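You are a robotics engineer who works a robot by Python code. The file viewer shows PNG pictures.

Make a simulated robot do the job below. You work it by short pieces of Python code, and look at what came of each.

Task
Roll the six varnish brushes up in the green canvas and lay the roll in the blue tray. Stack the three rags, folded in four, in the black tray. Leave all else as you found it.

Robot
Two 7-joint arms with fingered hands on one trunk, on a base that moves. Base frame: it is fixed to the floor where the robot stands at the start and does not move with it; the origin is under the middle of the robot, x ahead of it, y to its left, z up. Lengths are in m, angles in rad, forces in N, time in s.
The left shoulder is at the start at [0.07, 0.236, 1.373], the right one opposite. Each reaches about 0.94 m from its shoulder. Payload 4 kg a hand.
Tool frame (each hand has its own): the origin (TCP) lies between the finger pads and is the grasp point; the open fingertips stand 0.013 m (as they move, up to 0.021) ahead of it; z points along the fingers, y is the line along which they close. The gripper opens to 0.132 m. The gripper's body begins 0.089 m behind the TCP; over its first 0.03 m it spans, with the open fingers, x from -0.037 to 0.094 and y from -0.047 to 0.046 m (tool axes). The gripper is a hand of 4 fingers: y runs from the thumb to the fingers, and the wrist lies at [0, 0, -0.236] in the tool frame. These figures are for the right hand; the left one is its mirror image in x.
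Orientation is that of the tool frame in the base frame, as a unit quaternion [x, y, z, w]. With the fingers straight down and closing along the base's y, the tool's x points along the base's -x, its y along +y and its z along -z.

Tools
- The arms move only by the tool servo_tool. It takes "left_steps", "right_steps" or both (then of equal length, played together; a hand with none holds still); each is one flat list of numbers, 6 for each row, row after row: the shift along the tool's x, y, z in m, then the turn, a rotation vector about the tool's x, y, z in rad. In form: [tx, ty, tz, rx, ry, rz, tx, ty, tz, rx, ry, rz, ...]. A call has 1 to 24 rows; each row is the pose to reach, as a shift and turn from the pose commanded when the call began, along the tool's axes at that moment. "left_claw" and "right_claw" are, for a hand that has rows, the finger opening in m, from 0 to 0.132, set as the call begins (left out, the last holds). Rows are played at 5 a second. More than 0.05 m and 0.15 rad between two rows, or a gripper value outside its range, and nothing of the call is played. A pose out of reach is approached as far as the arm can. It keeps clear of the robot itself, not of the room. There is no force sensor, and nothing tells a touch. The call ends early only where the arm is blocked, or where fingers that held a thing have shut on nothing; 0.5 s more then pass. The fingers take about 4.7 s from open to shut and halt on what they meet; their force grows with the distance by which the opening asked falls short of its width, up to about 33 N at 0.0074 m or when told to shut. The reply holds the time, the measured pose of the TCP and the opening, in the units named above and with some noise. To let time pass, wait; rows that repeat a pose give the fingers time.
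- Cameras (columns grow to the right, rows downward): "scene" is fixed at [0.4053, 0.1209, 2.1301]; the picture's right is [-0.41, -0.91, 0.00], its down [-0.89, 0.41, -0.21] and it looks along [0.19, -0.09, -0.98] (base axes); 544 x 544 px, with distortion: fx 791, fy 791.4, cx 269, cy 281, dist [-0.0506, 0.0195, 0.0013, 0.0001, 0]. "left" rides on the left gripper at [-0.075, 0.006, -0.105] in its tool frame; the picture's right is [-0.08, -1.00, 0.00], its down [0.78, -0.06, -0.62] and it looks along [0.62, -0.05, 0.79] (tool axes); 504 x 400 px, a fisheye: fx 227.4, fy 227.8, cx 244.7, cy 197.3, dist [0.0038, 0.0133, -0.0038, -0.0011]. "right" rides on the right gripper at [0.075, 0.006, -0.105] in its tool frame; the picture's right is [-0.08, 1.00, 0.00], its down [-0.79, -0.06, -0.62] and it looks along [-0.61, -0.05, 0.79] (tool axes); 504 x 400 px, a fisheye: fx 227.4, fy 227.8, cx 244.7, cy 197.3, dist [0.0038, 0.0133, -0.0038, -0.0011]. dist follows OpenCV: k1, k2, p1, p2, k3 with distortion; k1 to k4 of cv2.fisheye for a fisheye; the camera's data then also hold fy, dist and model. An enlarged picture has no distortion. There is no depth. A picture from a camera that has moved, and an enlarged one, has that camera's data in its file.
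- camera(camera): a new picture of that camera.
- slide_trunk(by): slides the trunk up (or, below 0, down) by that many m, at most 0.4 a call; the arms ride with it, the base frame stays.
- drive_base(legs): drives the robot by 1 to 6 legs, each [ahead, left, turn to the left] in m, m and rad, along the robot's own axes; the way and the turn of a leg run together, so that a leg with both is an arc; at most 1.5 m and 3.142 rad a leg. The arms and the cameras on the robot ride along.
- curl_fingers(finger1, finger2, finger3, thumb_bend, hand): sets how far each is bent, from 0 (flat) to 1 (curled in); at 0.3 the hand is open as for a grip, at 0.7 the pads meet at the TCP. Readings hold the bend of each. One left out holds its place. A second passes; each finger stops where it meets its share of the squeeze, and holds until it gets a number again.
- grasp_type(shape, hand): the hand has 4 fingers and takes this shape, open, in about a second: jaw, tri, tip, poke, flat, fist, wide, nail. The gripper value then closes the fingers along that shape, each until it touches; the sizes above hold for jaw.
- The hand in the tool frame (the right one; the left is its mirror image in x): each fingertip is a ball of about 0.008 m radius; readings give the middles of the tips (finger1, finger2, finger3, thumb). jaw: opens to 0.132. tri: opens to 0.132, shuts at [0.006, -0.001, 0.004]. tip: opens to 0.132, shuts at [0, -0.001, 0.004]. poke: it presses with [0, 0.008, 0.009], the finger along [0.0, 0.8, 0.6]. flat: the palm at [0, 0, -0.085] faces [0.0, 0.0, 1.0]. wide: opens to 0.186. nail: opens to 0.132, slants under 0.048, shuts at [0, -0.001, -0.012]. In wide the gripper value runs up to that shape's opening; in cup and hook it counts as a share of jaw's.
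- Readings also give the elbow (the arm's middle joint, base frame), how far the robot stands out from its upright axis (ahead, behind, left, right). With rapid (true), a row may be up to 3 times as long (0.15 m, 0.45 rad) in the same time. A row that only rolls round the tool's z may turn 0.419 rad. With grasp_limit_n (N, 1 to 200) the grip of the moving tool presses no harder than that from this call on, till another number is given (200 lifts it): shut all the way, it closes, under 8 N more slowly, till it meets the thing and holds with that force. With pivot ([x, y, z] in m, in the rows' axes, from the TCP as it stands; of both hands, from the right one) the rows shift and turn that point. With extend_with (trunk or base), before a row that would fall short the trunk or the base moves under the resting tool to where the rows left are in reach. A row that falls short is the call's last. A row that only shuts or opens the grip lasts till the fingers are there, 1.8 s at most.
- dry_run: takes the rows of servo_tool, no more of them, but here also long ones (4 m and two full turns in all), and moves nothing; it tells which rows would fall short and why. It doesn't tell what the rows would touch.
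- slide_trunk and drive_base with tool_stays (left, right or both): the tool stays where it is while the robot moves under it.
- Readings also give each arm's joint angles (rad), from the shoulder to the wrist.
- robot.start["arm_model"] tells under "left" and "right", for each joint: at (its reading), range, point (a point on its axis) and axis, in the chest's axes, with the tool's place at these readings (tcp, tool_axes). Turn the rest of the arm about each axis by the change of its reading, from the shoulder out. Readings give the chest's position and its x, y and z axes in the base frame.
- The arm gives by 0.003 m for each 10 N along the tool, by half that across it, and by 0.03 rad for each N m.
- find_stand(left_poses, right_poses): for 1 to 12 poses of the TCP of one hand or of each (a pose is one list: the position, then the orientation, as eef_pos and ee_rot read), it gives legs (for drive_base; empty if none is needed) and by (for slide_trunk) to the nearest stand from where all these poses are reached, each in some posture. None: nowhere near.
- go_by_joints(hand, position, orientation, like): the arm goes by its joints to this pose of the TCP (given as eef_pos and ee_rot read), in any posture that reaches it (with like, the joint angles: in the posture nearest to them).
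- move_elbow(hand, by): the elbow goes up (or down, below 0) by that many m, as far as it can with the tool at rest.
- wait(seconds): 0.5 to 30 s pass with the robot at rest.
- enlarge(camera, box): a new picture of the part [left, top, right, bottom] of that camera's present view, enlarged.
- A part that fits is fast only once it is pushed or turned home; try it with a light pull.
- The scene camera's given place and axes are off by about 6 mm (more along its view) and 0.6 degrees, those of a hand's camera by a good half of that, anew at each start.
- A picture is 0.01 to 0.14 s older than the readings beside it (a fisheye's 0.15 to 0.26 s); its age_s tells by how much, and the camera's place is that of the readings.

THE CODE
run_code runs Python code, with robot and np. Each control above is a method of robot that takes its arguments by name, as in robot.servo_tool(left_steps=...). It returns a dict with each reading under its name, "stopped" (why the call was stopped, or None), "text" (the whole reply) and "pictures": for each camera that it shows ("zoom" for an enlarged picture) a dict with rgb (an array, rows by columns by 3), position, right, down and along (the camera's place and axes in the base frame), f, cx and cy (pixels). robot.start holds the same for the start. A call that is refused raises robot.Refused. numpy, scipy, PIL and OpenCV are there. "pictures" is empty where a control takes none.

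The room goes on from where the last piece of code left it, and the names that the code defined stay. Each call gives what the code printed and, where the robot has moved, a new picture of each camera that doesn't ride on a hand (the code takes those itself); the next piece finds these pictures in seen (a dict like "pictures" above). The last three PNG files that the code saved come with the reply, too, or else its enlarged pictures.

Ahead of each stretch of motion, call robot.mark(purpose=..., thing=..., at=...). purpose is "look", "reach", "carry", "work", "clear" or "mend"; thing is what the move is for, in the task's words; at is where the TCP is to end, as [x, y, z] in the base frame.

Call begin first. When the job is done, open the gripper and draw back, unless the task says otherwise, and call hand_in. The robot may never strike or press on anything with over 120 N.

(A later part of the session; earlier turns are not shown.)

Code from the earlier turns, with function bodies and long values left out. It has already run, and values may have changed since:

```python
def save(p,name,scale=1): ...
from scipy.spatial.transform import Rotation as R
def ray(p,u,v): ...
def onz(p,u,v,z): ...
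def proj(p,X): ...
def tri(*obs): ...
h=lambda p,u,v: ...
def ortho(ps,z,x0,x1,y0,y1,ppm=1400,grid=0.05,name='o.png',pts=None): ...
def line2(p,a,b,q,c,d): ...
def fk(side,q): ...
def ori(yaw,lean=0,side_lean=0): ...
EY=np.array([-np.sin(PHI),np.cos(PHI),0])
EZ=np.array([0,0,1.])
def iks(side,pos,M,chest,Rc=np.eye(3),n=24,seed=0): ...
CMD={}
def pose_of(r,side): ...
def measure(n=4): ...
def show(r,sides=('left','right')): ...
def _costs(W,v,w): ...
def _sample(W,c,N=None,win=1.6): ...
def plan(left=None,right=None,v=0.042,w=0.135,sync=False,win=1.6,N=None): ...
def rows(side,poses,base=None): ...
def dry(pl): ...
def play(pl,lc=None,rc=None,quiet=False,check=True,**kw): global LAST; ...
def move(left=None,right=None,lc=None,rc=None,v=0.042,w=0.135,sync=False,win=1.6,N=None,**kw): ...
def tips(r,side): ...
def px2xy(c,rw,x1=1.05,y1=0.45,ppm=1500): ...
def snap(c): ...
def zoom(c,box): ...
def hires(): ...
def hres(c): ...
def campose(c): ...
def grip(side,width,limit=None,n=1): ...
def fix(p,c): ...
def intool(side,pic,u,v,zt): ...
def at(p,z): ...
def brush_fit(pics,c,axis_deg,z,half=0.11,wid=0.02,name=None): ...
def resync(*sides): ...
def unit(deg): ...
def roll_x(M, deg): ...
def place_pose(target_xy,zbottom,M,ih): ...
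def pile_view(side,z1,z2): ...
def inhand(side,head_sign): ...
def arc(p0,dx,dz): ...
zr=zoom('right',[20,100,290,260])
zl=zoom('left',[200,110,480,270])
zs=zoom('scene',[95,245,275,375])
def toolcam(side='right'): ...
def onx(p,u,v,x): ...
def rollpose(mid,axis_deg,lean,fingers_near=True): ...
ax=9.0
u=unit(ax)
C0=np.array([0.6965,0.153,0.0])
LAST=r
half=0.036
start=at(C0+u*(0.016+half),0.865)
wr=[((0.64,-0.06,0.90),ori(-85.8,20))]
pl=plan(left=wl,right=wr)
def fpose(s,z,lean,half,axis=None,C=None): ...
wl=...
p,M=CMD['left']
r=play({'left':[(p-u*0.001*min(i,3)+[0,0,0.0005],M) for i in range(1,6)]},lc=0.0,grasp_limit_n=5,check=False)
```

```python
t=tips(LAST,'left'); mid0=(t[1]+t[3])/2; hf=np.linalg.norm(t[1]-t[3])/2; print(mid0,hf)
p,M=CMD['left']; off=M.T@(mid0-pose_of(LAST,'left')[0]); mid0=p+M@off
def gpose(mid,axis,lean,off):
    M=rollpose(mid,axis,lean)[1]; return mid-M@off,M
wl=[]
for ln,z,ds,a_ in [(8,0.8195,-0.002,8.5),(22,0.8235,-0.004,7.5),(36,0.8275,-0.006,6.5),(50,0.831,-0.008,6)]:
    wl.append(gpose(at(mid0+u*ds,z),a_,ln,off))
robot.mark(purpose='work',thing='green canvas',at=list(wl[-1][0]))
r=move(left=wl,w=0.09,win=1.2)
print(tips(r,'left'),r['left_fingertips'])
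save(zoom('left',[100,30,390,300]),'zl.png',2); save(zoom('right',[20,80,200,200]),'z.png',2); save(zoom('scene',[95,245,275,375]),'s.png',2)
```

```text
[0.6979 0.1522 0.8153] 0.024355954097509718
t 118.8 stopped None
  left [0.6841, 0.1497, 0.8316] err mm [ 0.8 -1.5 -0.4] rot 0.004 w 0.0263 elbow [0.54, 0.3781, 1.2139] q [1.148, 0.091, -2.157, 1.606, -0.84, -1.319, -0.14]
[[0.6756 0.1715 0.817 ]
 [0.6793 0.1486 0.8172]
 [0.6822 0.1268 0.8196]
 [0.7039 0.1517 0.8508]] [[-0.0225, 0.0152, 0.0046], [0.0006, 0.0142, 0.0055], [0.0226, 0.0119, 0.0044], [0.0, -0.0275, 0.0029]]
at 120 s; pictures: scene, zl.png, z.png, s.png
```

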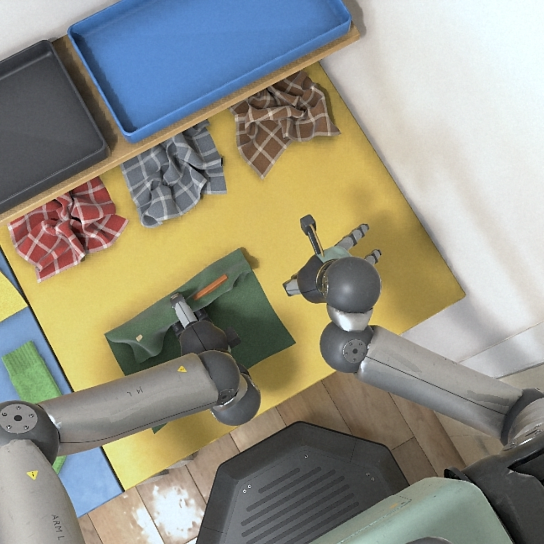

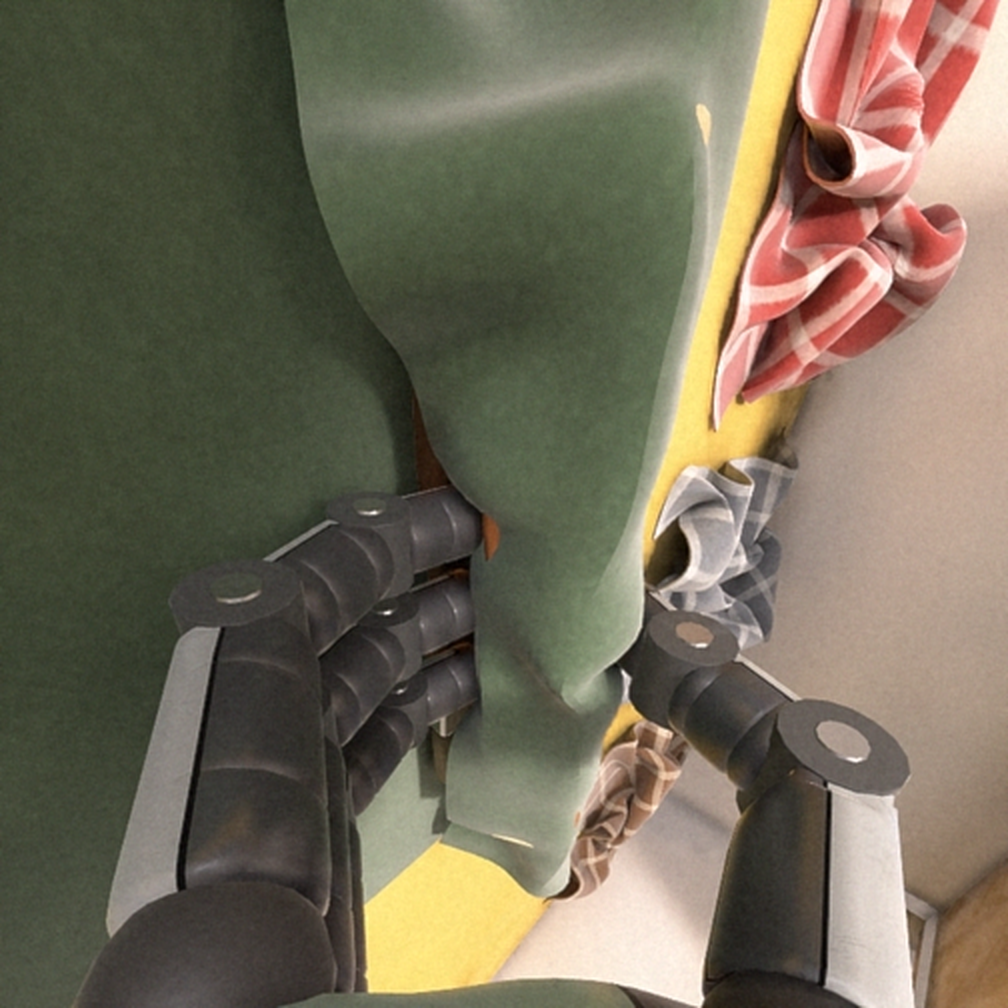

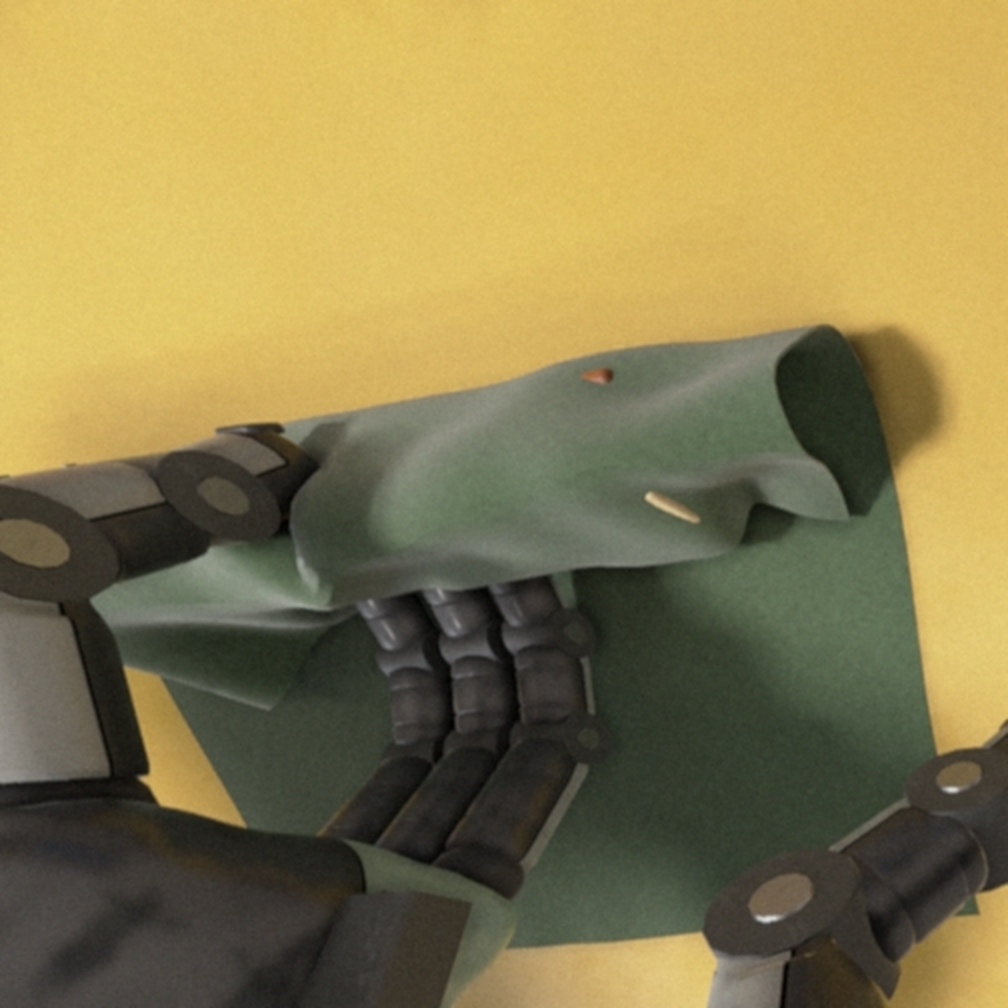

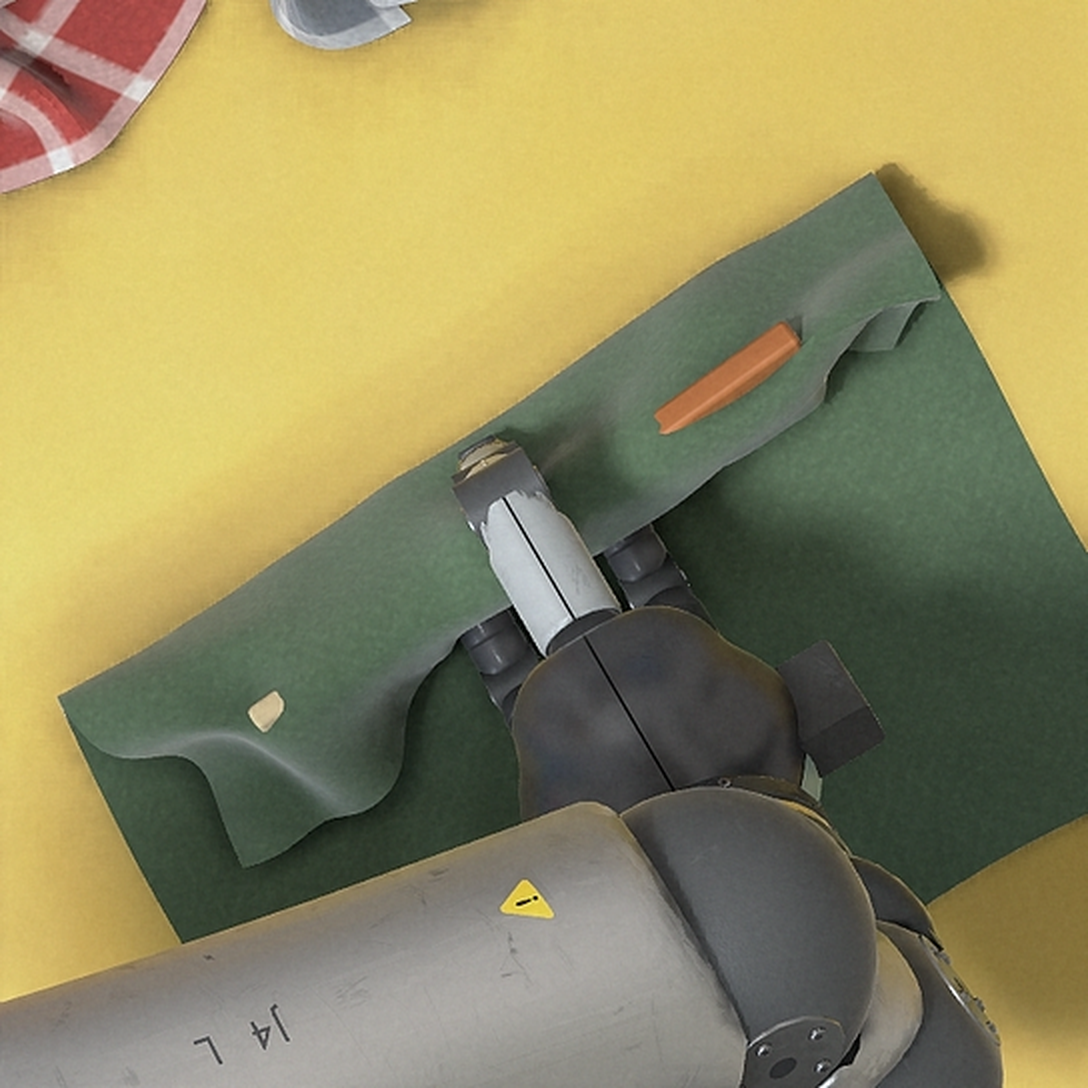

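```python
def look3(lb=[100,30,390,300],rb=[20,80,200,200],sb=[95,235,275,375]):
    global zl,zr,zs
    zl=zoom('left',lb); zr=zoom('right',rb); zs=zoom('scene',sb)
    save(zl,'zl.png',2); save(zr,'z.png',2); save(zs,'s.png',2)
look3()
```

```text
at 123 s; pictures: zl.png, z.png, s.png
```

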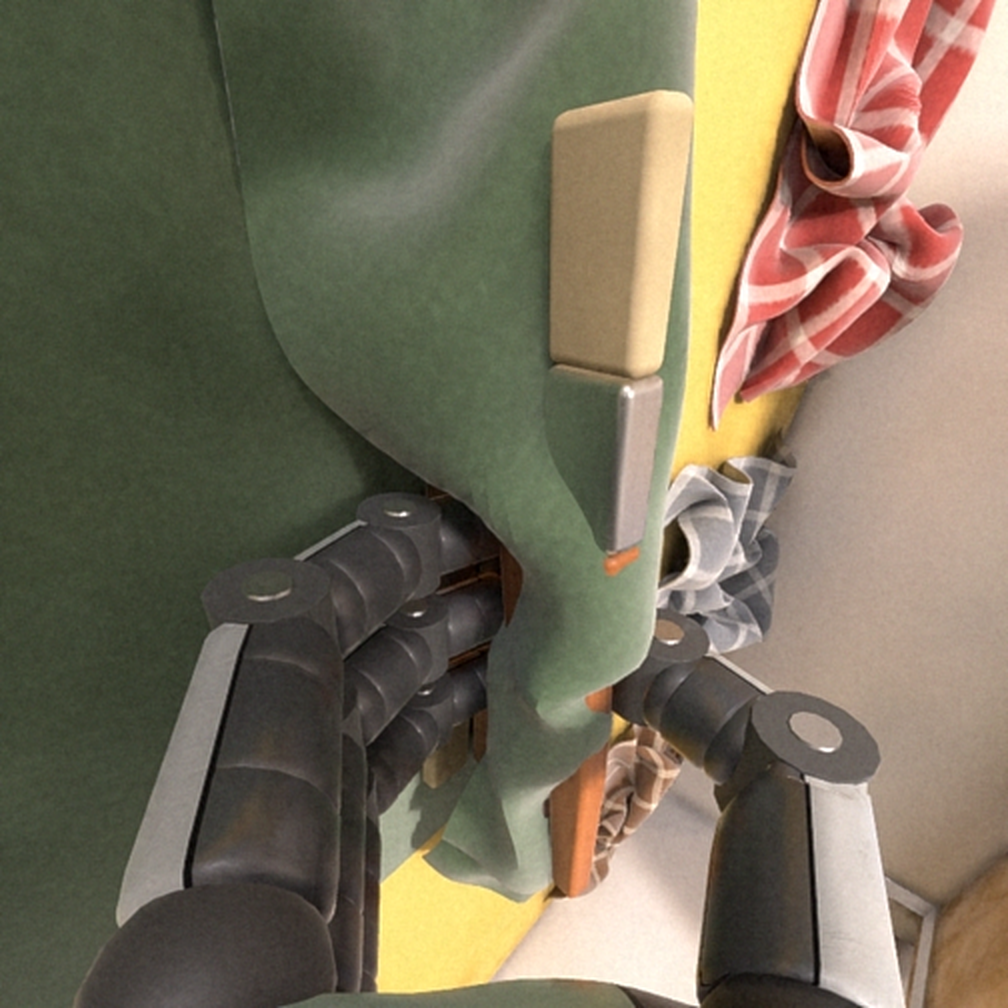

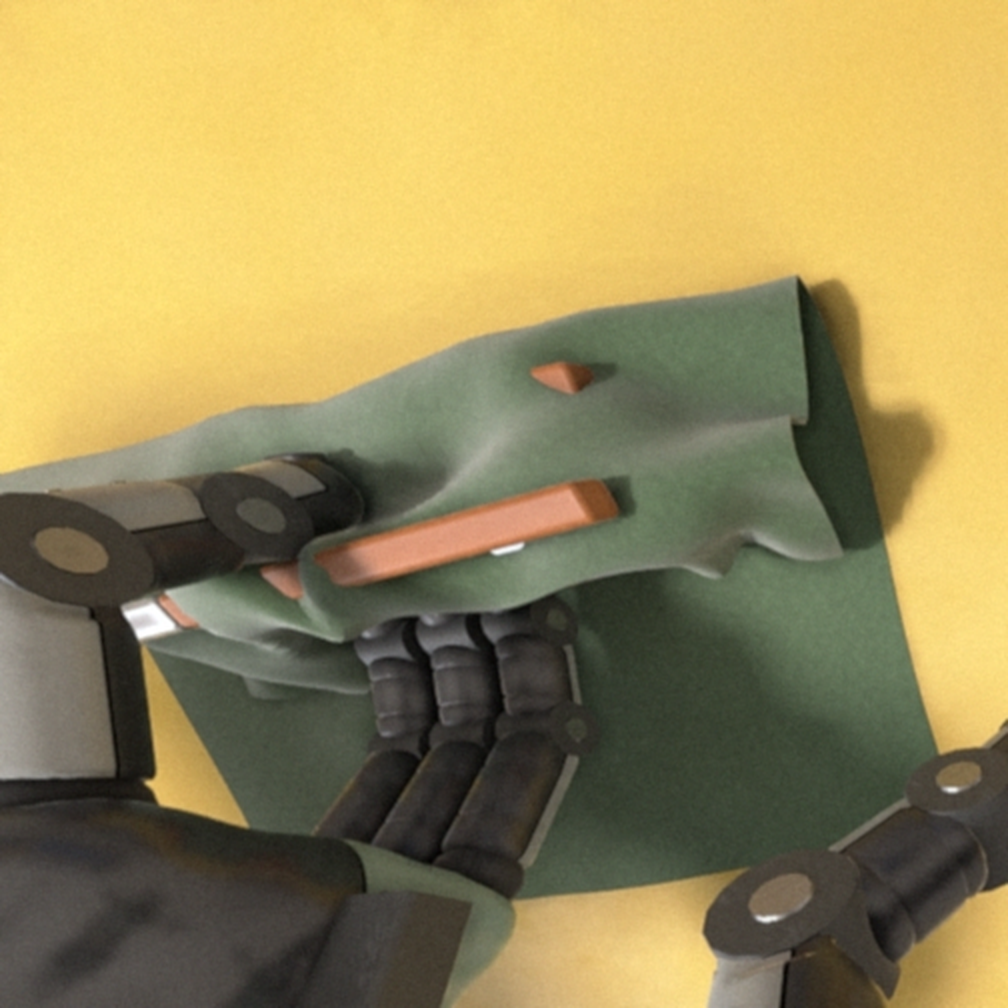

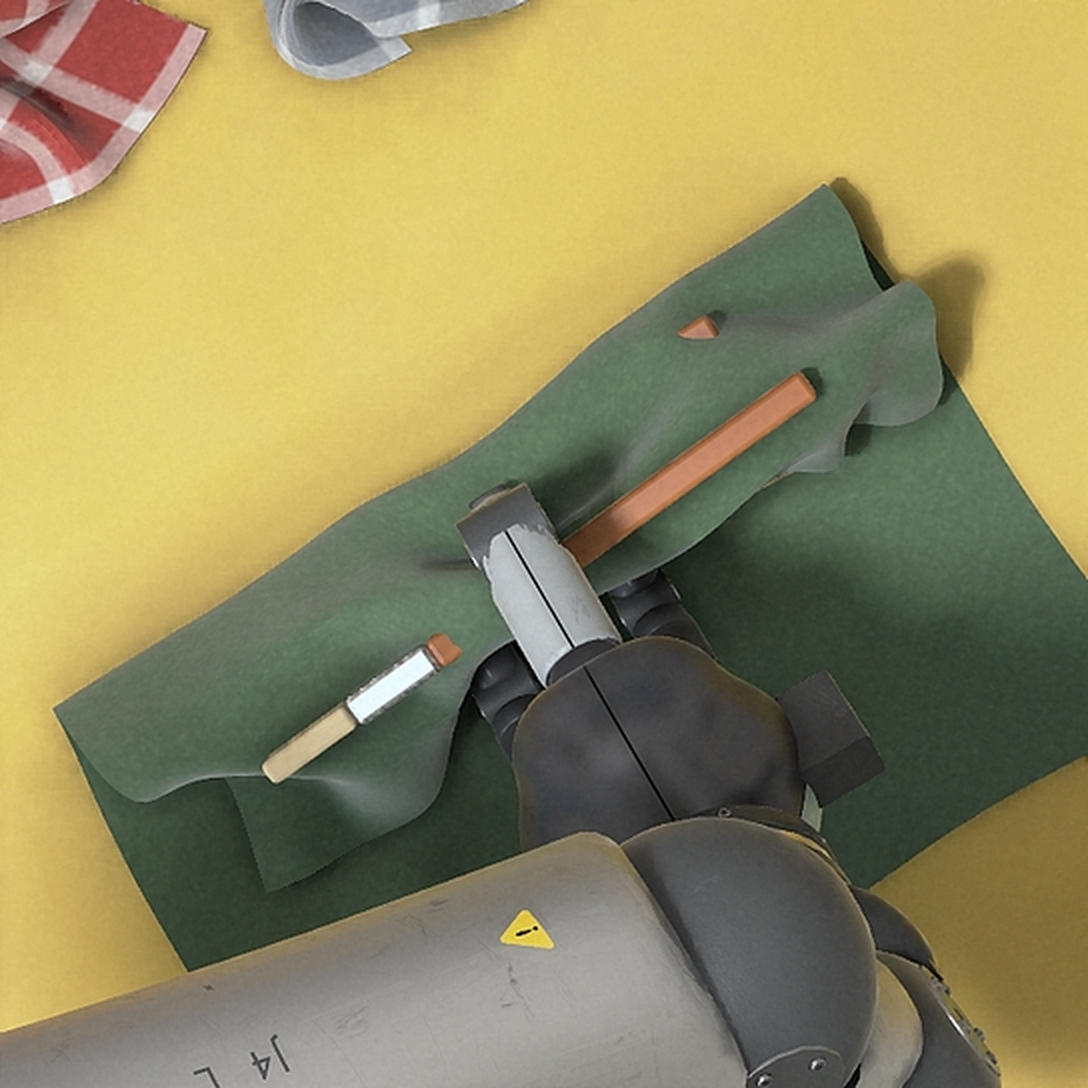

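```python
p,M=CMD['left']
robot.mark(purpose='mend',thing='green canvas',at=list(p+[-0.04,0.04,0.08]))
r=play({'left':[(p+np.array([0,0,0.0017])*i-u*0.001*i,M) for i in range(1,7)]},lc=0.05,check=False)
print(tips(r,'left'))
p=CMD['left'][0]
r=move(left=[(p-u*0.025+[0,0,0.012],None,0.012),(p-u*0.035+[0,0,0.04],rollpose(p,6,35)[1],0.02),((0.66,0.31,0.92),rollpose(p,6,15)[1])],v=0.04)
look3(lb=[120,60,400,340])
```

```text
t 124.9 stopped None
  left [0.6781, 0.149, 0.8416] err mm [ 0.7 -1.3 -0.6] rot 0.004 w 0.0496 elbow [0.5371, 0.387, 1.208] q [1.126, 0.12, -2.098, 1.644, -0.895, -1.358, -0.143]
[[0.6581 0.1698 0.8139]
 [0.6615 0.1473 0.8141]
 [0.6634 0.1244 0.8126]
 [0.7027 0.152  0.865 ]]
t 128.2 stopped None
  left [0.66, 0.309, 0.9196] err mm [ 0.  -1.  -0.4] rot 0.006 w 0.0498 elbow [0.5073, 0.558, 1.3262] q [1.449, 0.653, -1.908, 1.951, -1.136, -0.496, -0.297]
at 128 s; pictures: scene, zl.png, z.png, s.png
```

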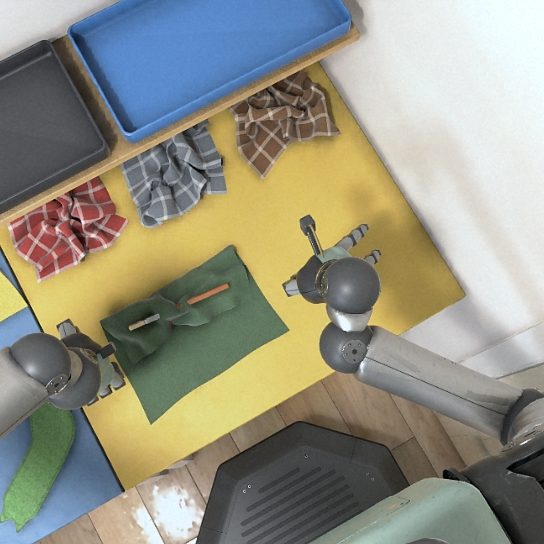

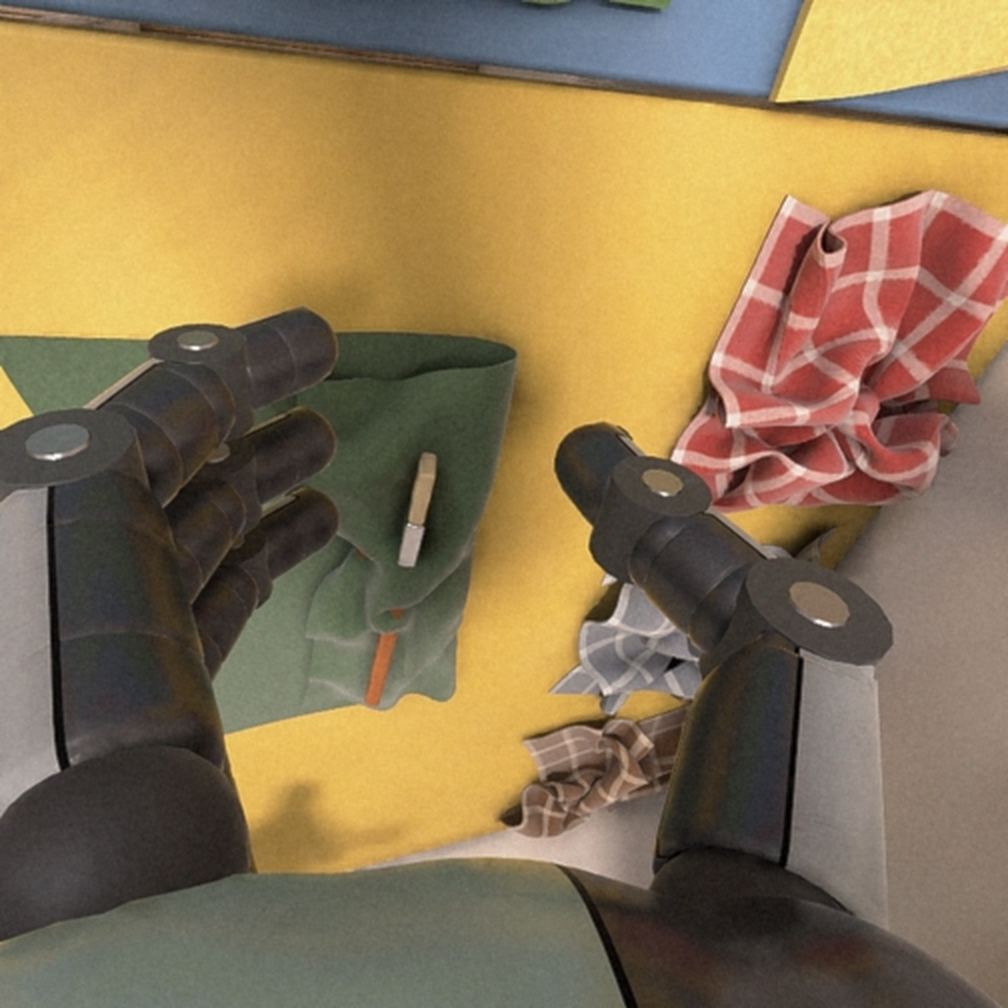

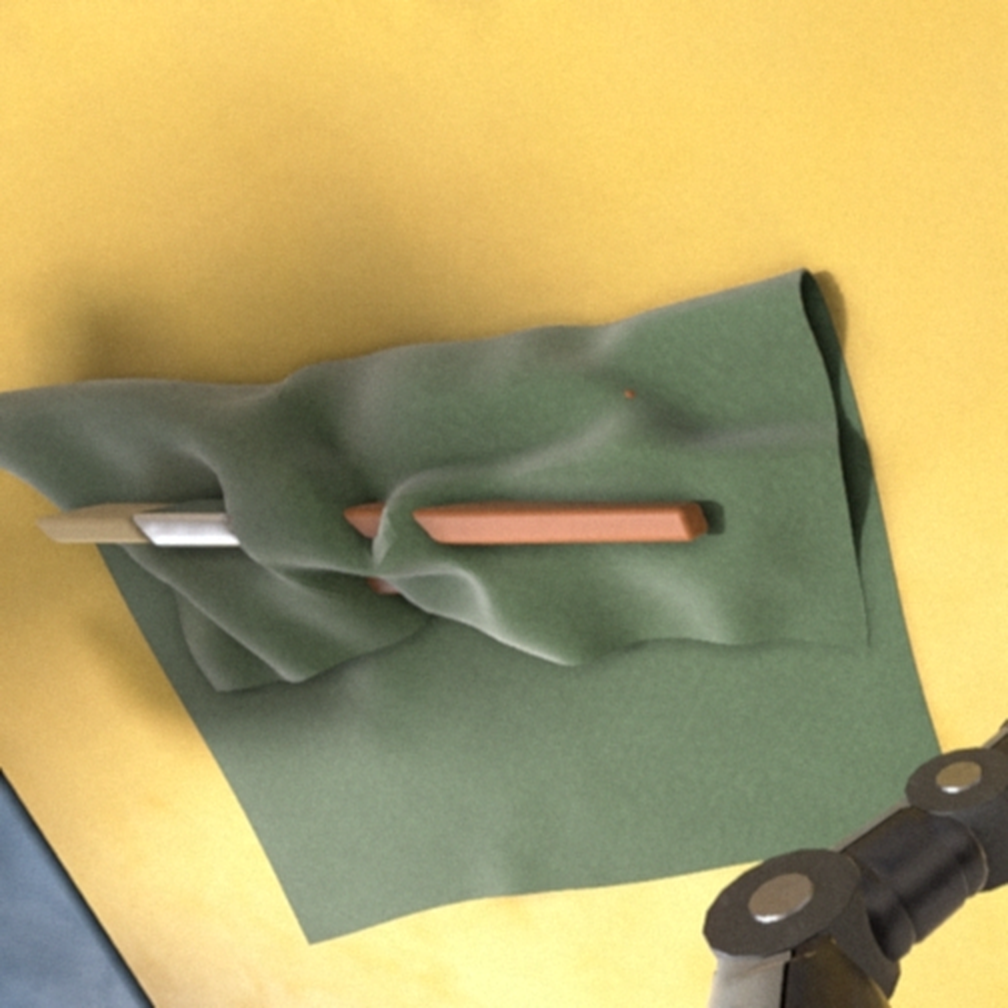

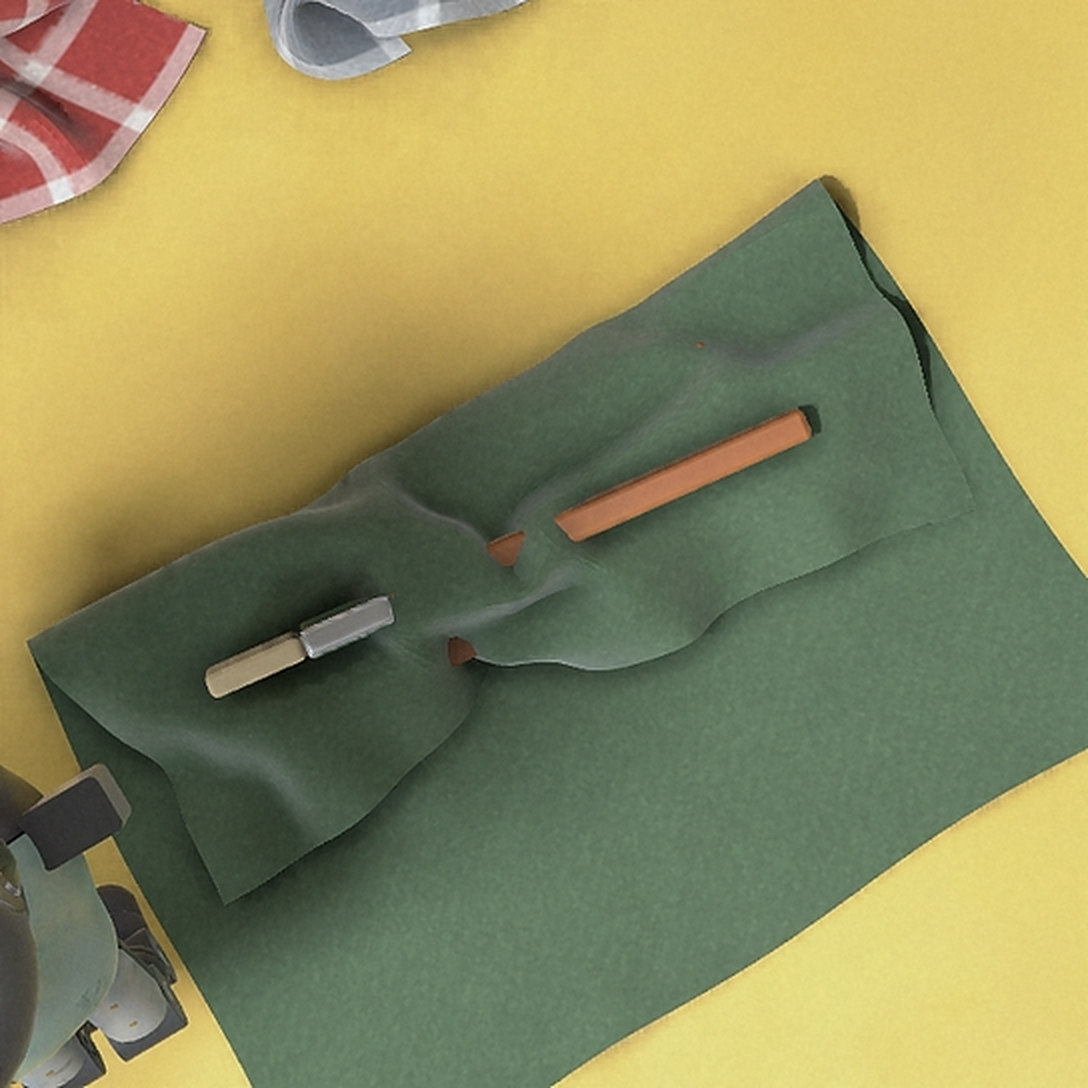

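```python
print('tail',tri(h(zs,806,422),h(zr,697,520),h(zl,372,702)))
print('head tip',tri(h(zs,212,682),h(zl,428,456),h(zr,45,523)))
print('ferrule head side',tri(h(zs,303,643),h(zl,415,528),h(zr,145,528)))
print('ferrule neck side',tri(h(zs,388,610),h(zl,406,563)))
print('handle entry',tri(h(zs,566,528),h(zr,425,525),h(zl,388,635)))
print('other tail poke',tri(h(zs,700,345),h(zr,630,394)))
print('flap right corner',tri(h(zs,972,512),h(zr,868,645)))
print('flap left corner',tri(h(zs,224,904),h(zr,218,690)))
print('fold right',tri(h(zs,820,178),h(zr,803,270)),'fold left',tri(h(zs,28,641),h(zl,517,352)))
S=hires(); ortho(S,0.81,0.48,0.85,-0.05,0.38,ppm=2600,grid=0.02,name='o.png')
save(zoom('left',[215,165,300,280]),'zl.png',2)
```

```text
tail (array([0.6922, 0.0659, 0.826 ]), [0.0013, 0.0013, 0.0006])
head tip (array([0.6918, 0.2483, 0.8324]), [0.0023, 0.0018, 0.0016])
ferrule head side (array([0.6903, 0.217 , 0.8372]), [0.0019, 0.0014, 0.0019])
ferrule neck side (array([0.6902, 0.1939, 0.8373]), [0.0003, 0.0003])
handle entry (array([0.6905, 0.139 , 0.8337]), [0.0015, 0.0013, 0.0008])
other tail poke (array([0.7272, 0.0849, 0.8146]), [0.0012, 0.0012])
flap right corner (array([0.6545, 0.0328, 0.797 ]), [0.0011, 0.0011])
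flap left corner (array([0.639 , 0.2699, 0.7997]), [0.0012, 0.0012])
fold right (array([0.7603, 0.0337, 0.8049]), [0.0013, 0.0013]) fold left (array([0.7284, 0.2903, 0.8144]), [0.0002, 0.0002])
at 128 s; pictures: o.png, zl.png
```

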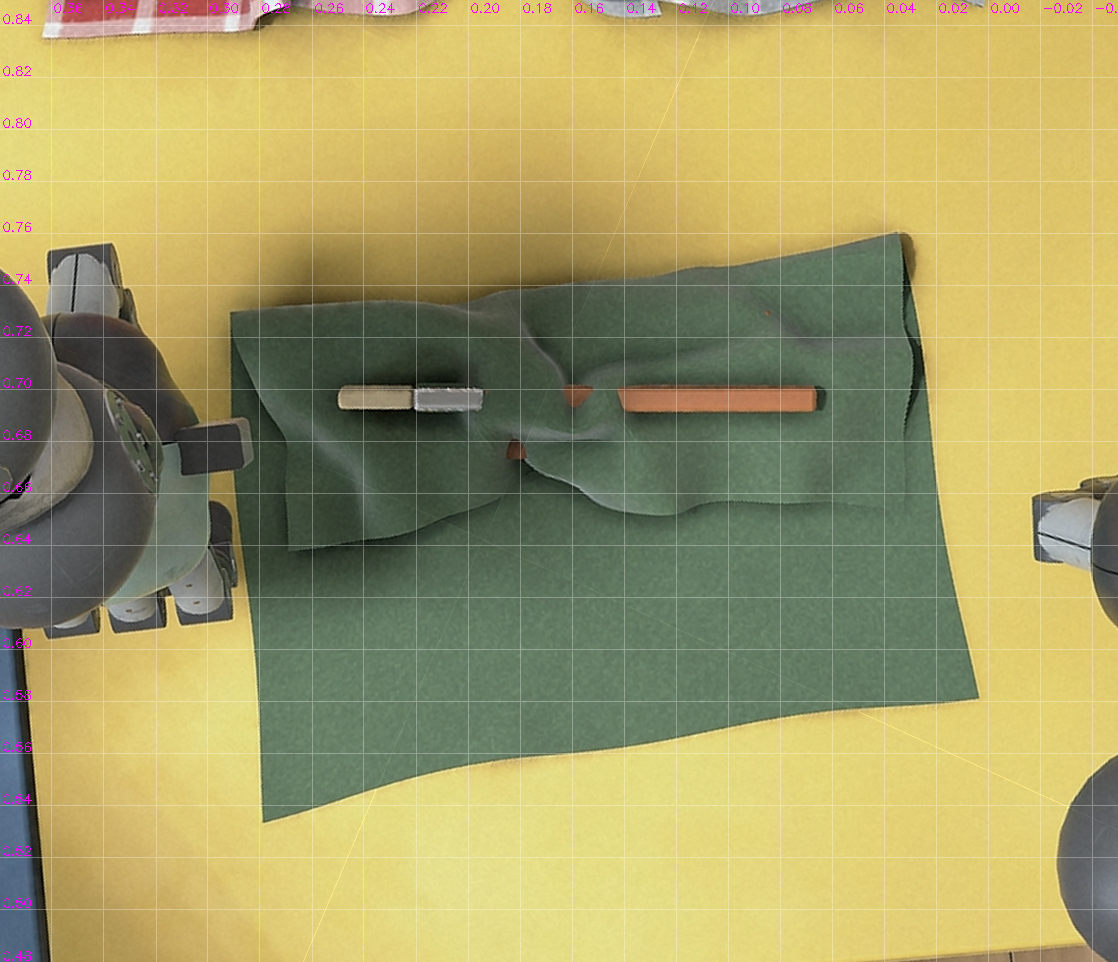

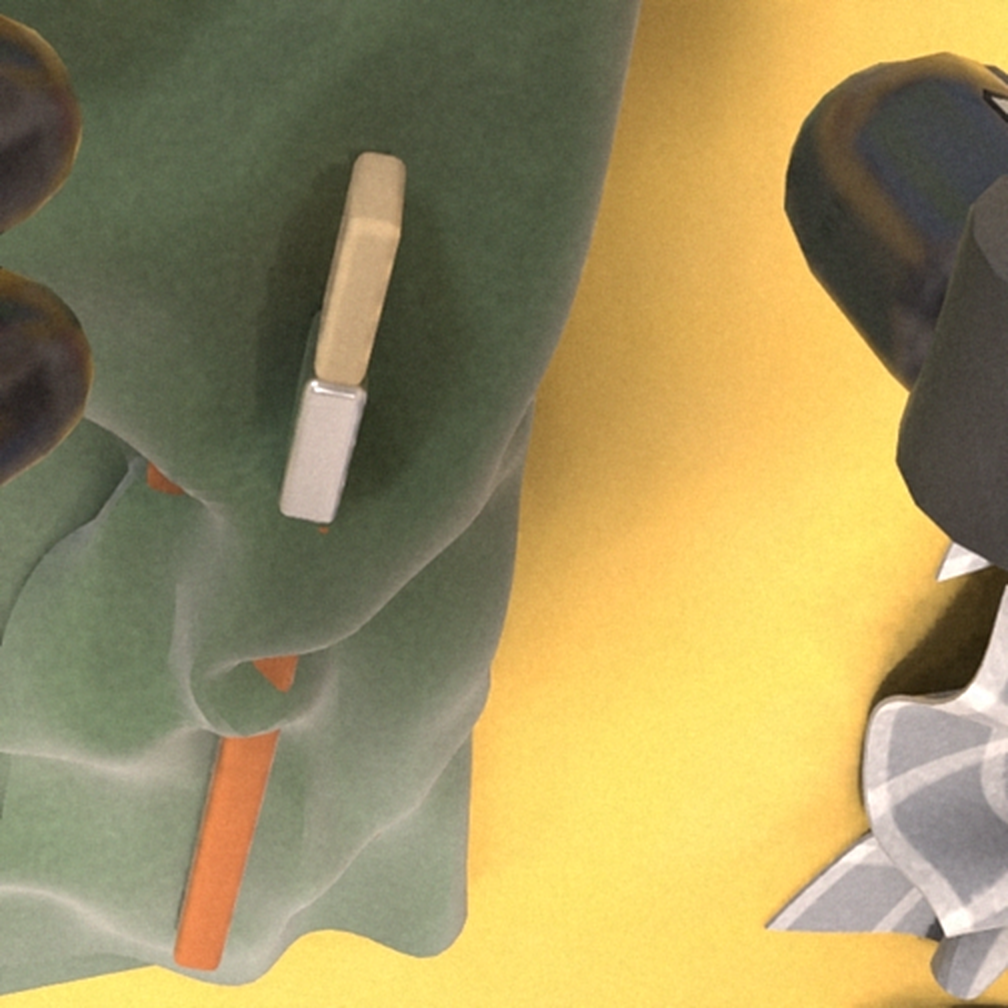

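```python
pH,MH=rollpose((0.692,0.223,0.832),0,0)
MRp=ori(-85.8,15); pP=np.array([0.674,0.031,0.8145])
robot.mark(purpose='mend',thing='varnish brush',at=list(pH))
r=move(left=[(pH+[0,0.005,0.05],MH),(pH+[0,0,0.025],None,0.02)],right=[(pP+[0,-0.005,0.04],MRp),(pP+[0,0,0.012],None,0.02)],lc=0.03)
print(tips(r,'left'),tips(r,'right'))
LL=hres('left'); ortho(LL,0.8375,0.64,0.75,0.12,0.30,ppm=5000,grid=0.01,name='ol.png')
save(zoom('right',[60,90,330,290]),'z.png',2)
```

```text
t 130.6 stopped None
  left [0.691, 0.2227, 0.8615] err mm [ 0.  -0.3  0. ] rot 0.006 w 0.0305 elbow [0.5568, 0.4439, 1.294] q [1.367, 0.288, -1.902, 1.422, -1.154, -0.145, -0.506]
  right [0.6745, 0.0299, 0.8256] err mm [ 0.5 -1.1 -0.9] rot 0.004 w 0.0165 elbow [0.3109, -0.1069, 1.0271] q [0.054, 0.017, -0.548, 1.71, 1.058, -1.464, 1.061]
[[0.6681 0.2456 0.8567]
 [0.6679 0.222  0.8558]
 [0.6686 0.1992 0.8569]
 [0.7148 0.2227 0.8577]] [[ 0.701  -0.0718  0.8429]
 [ 0.677   0.0138  0.8202]
 [ 0.6567 -0.0742  0.8298]
 [ 0.674   0.0471  0.822 ]]
at 131 s; pictures: scene, ol.png, z.png
```

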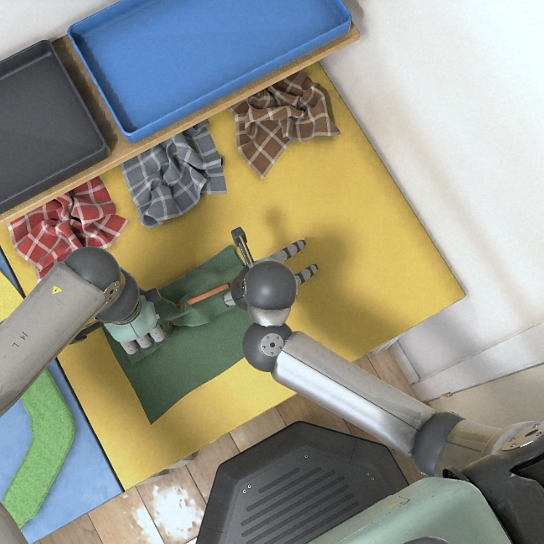

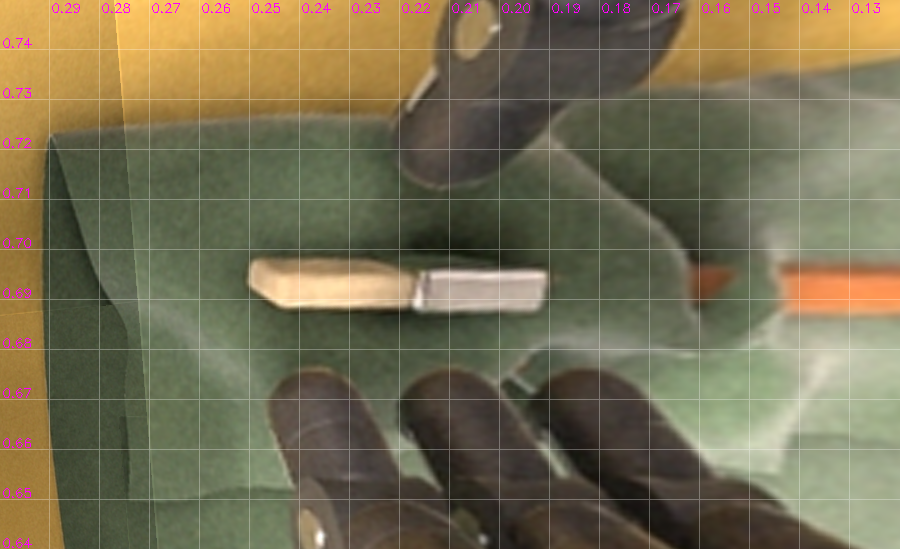

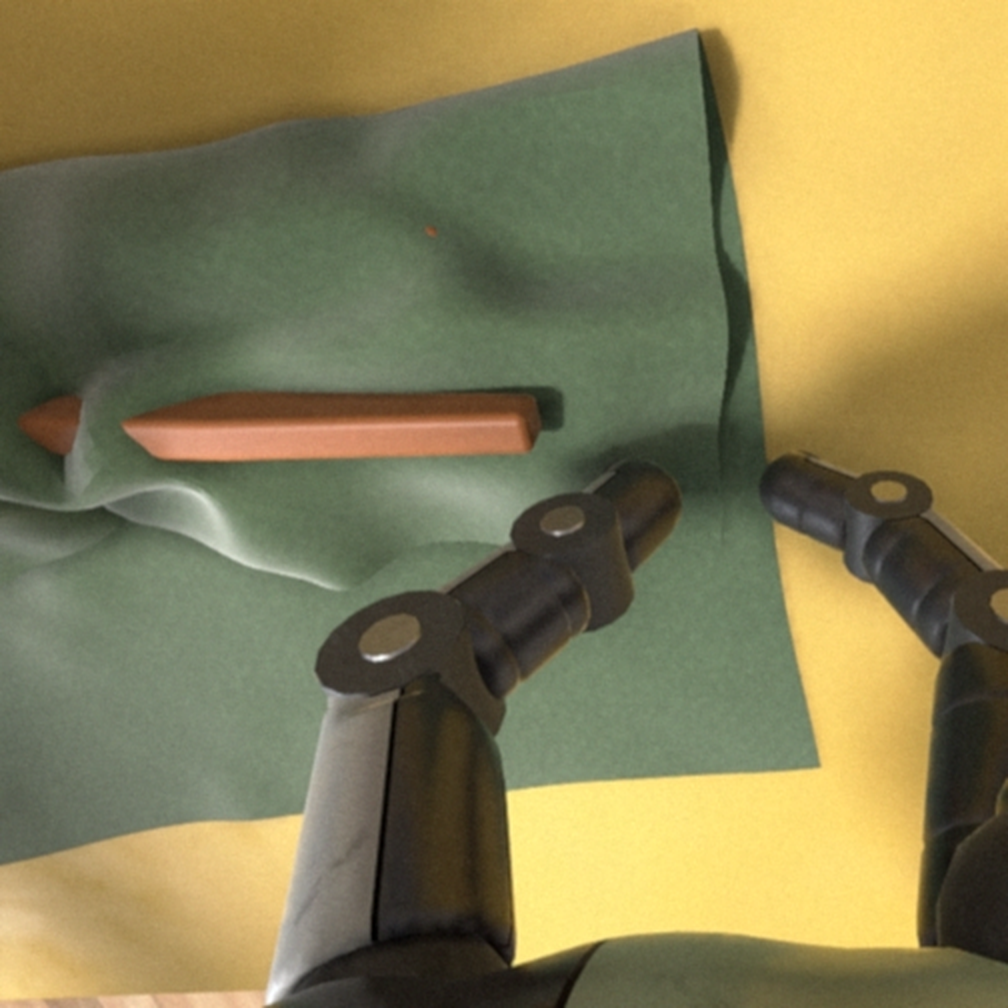

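```python
pH,MH=rollpose((0.692,0.2225,0.833),0,0)
r=move(left=[(pH,MH,0.012)],right=[(np.array([0.674,0.031,0.8125]),None,0.006)],win=1.0)
r=play({'left':[CMD['left']]*2},lc=0.0,grasp_limit_n=12,check=False)
print(r['left_fingertips'])
r=move(left=[(pH+[0,0.045,0.003],MH,0.008)],win=1.0)
look3(lb=[120,60,400,340],rb=[20,90,290,290])
```

```text
t 131.8 stopped None
  left [0.6913, 0.2226, 0.8372] err mm [ 0.3  0.1 -0.3] rot 0.006 w 0.0305 elbow [0.5559, 0.4359, 1.2789] q [1.325, 0.267, -1.922, 1.358, -1.112, -0.154, -0.543]
  right [0.6749, 0.0307, 0.8146] err mm [ 0.9 -0.3  2.1] rot 0.008 w 0.0165 elbow [0.301, -0.0902, 1.027] q [0.026, -0.038, -0.482, 1.682, 1.004, -1.405, 1.038]
t 134.0 stopped None
  left [0.6913, 0.2225, 0.8373] err mm [ 0.3  0.  -0.2] rot 0.006 w 0.0006 elbow [0.5562, 0.4371, 1.279] q [1.326, 0.267, -1.923, 1.36, -1.114, -0.154, -0.543]
[[-0.023, 0.002, 0.0043], [0.0003, 0.0109, 0.0063], [0.0242, 0.01, 0.0051], [-0.0007, -0.0085, 0.0032]]
t 136.7 stopped None
  left [0.6918, 0.2662, 0.8402] err mm [ 0.8 -1.3 -0.3] rot 0.003 w 0.0006 elbow [0.546, 0.4719, 1.2859] q [1.34, 0.372, -1.929, 1.414, -1.1, -0.15, -0.597]
at 137 s; pictures: scene, zl.png, z.png, s.png
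```

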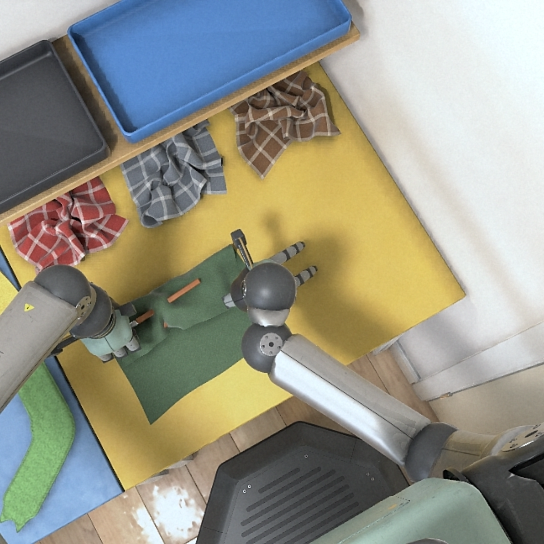

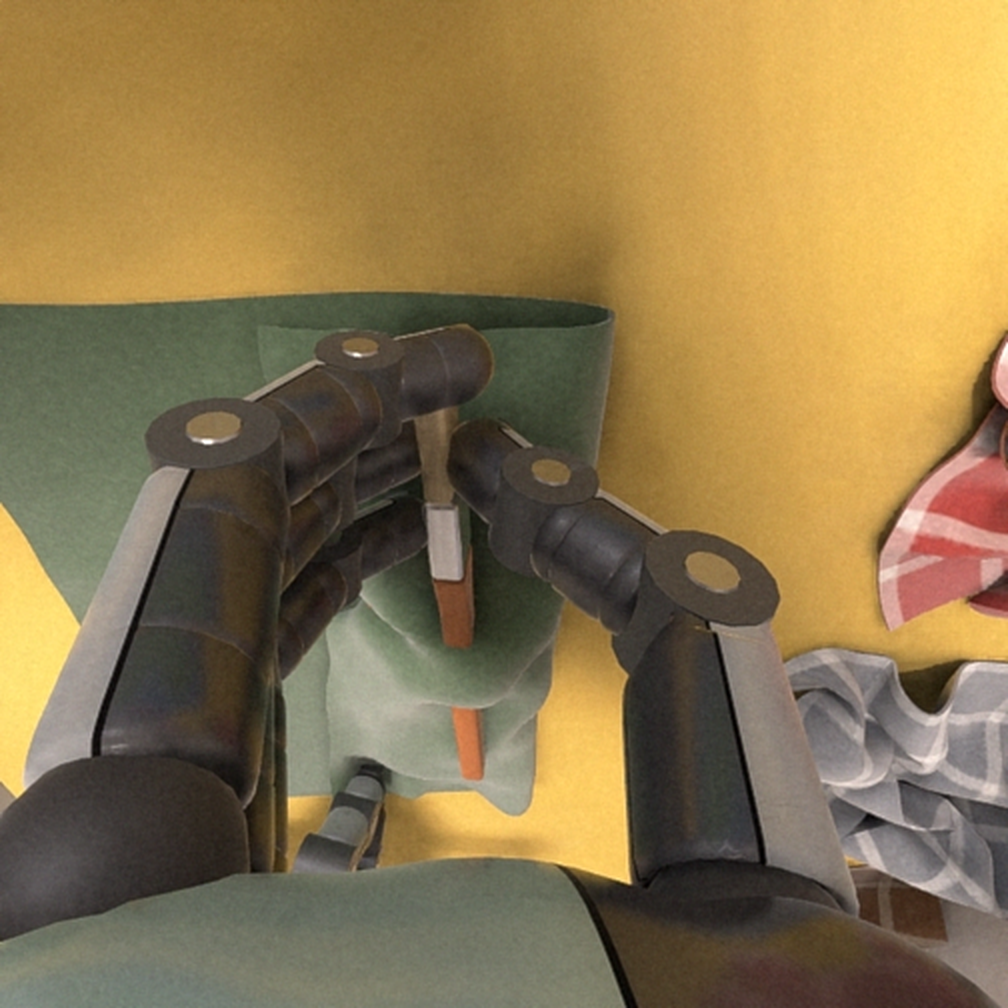

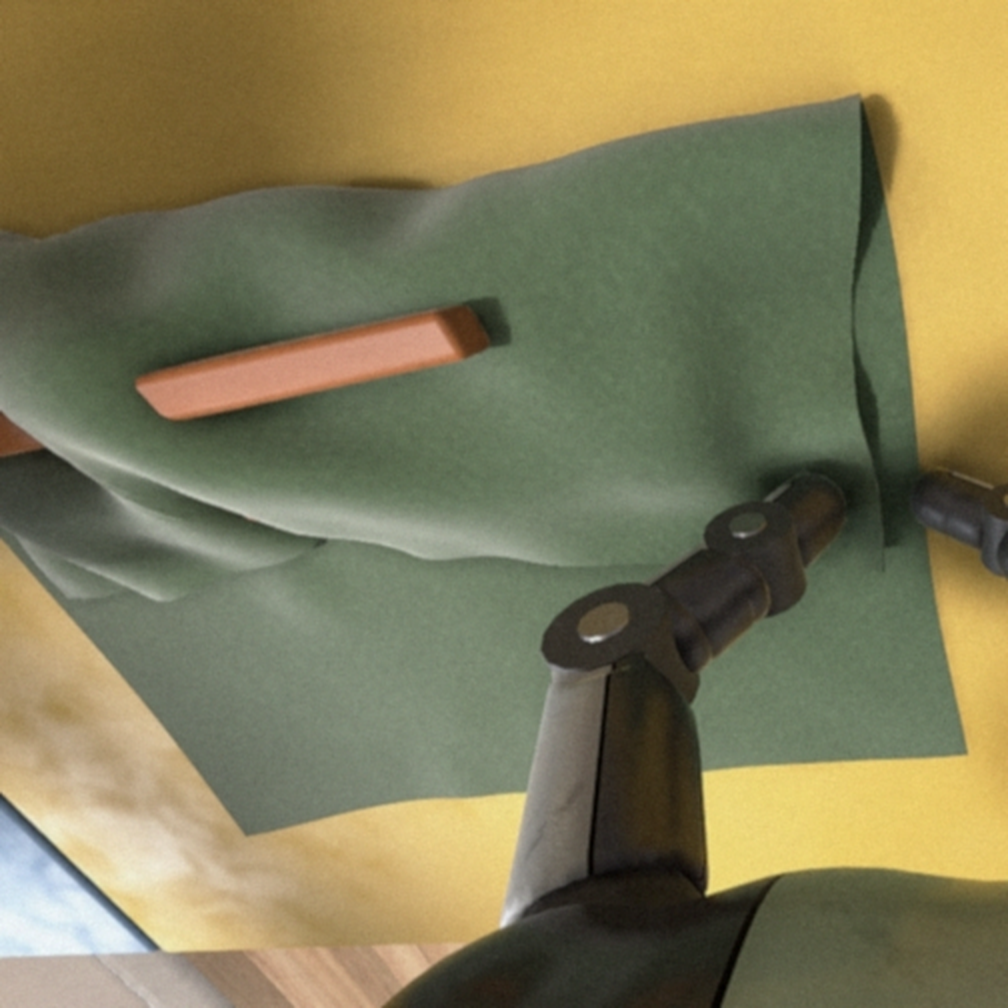

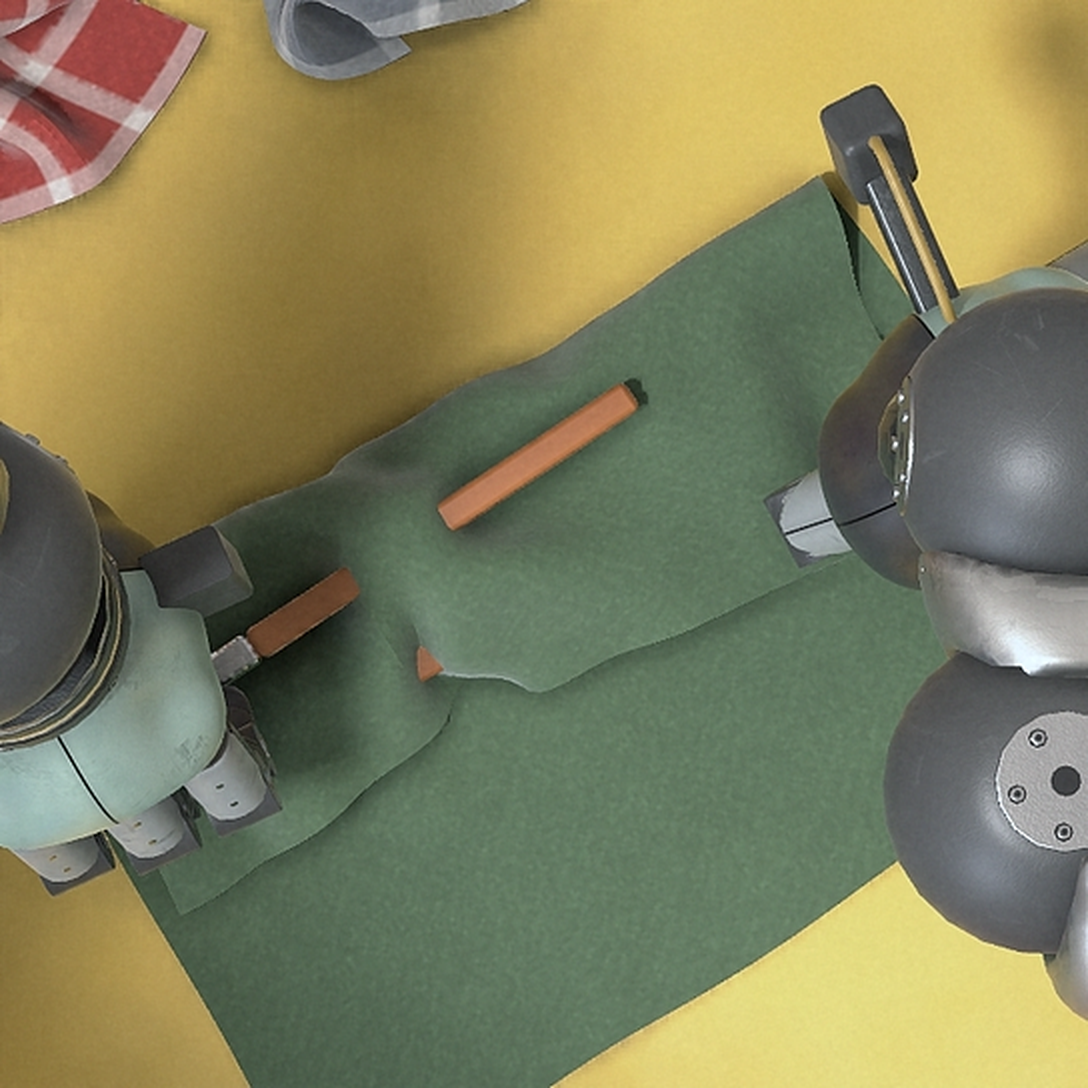

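```python
p=CMD['left'][0]
r=move(left=[(p+[-0.009,0.10,0.004],None,0.012)],win=1.0)
look3(lb=[120,60,400,340],rb=[20,90,290,290],sb=[60,235,275,415])
```

```text
t 139.2 stopped None
  left [0.6819, 0.3666, 0.8444] err mm [-0.1 -0.9 -0.1] rot 0.005 w 0.0006 elbow [0.5112, 0.5451, 1.3001] q [1.365, 0.607, -1.951, 1.508, -1.058, -0.143, -0.745]
at 140 s; pictures: scene, zl.png, z.png, s.png
```

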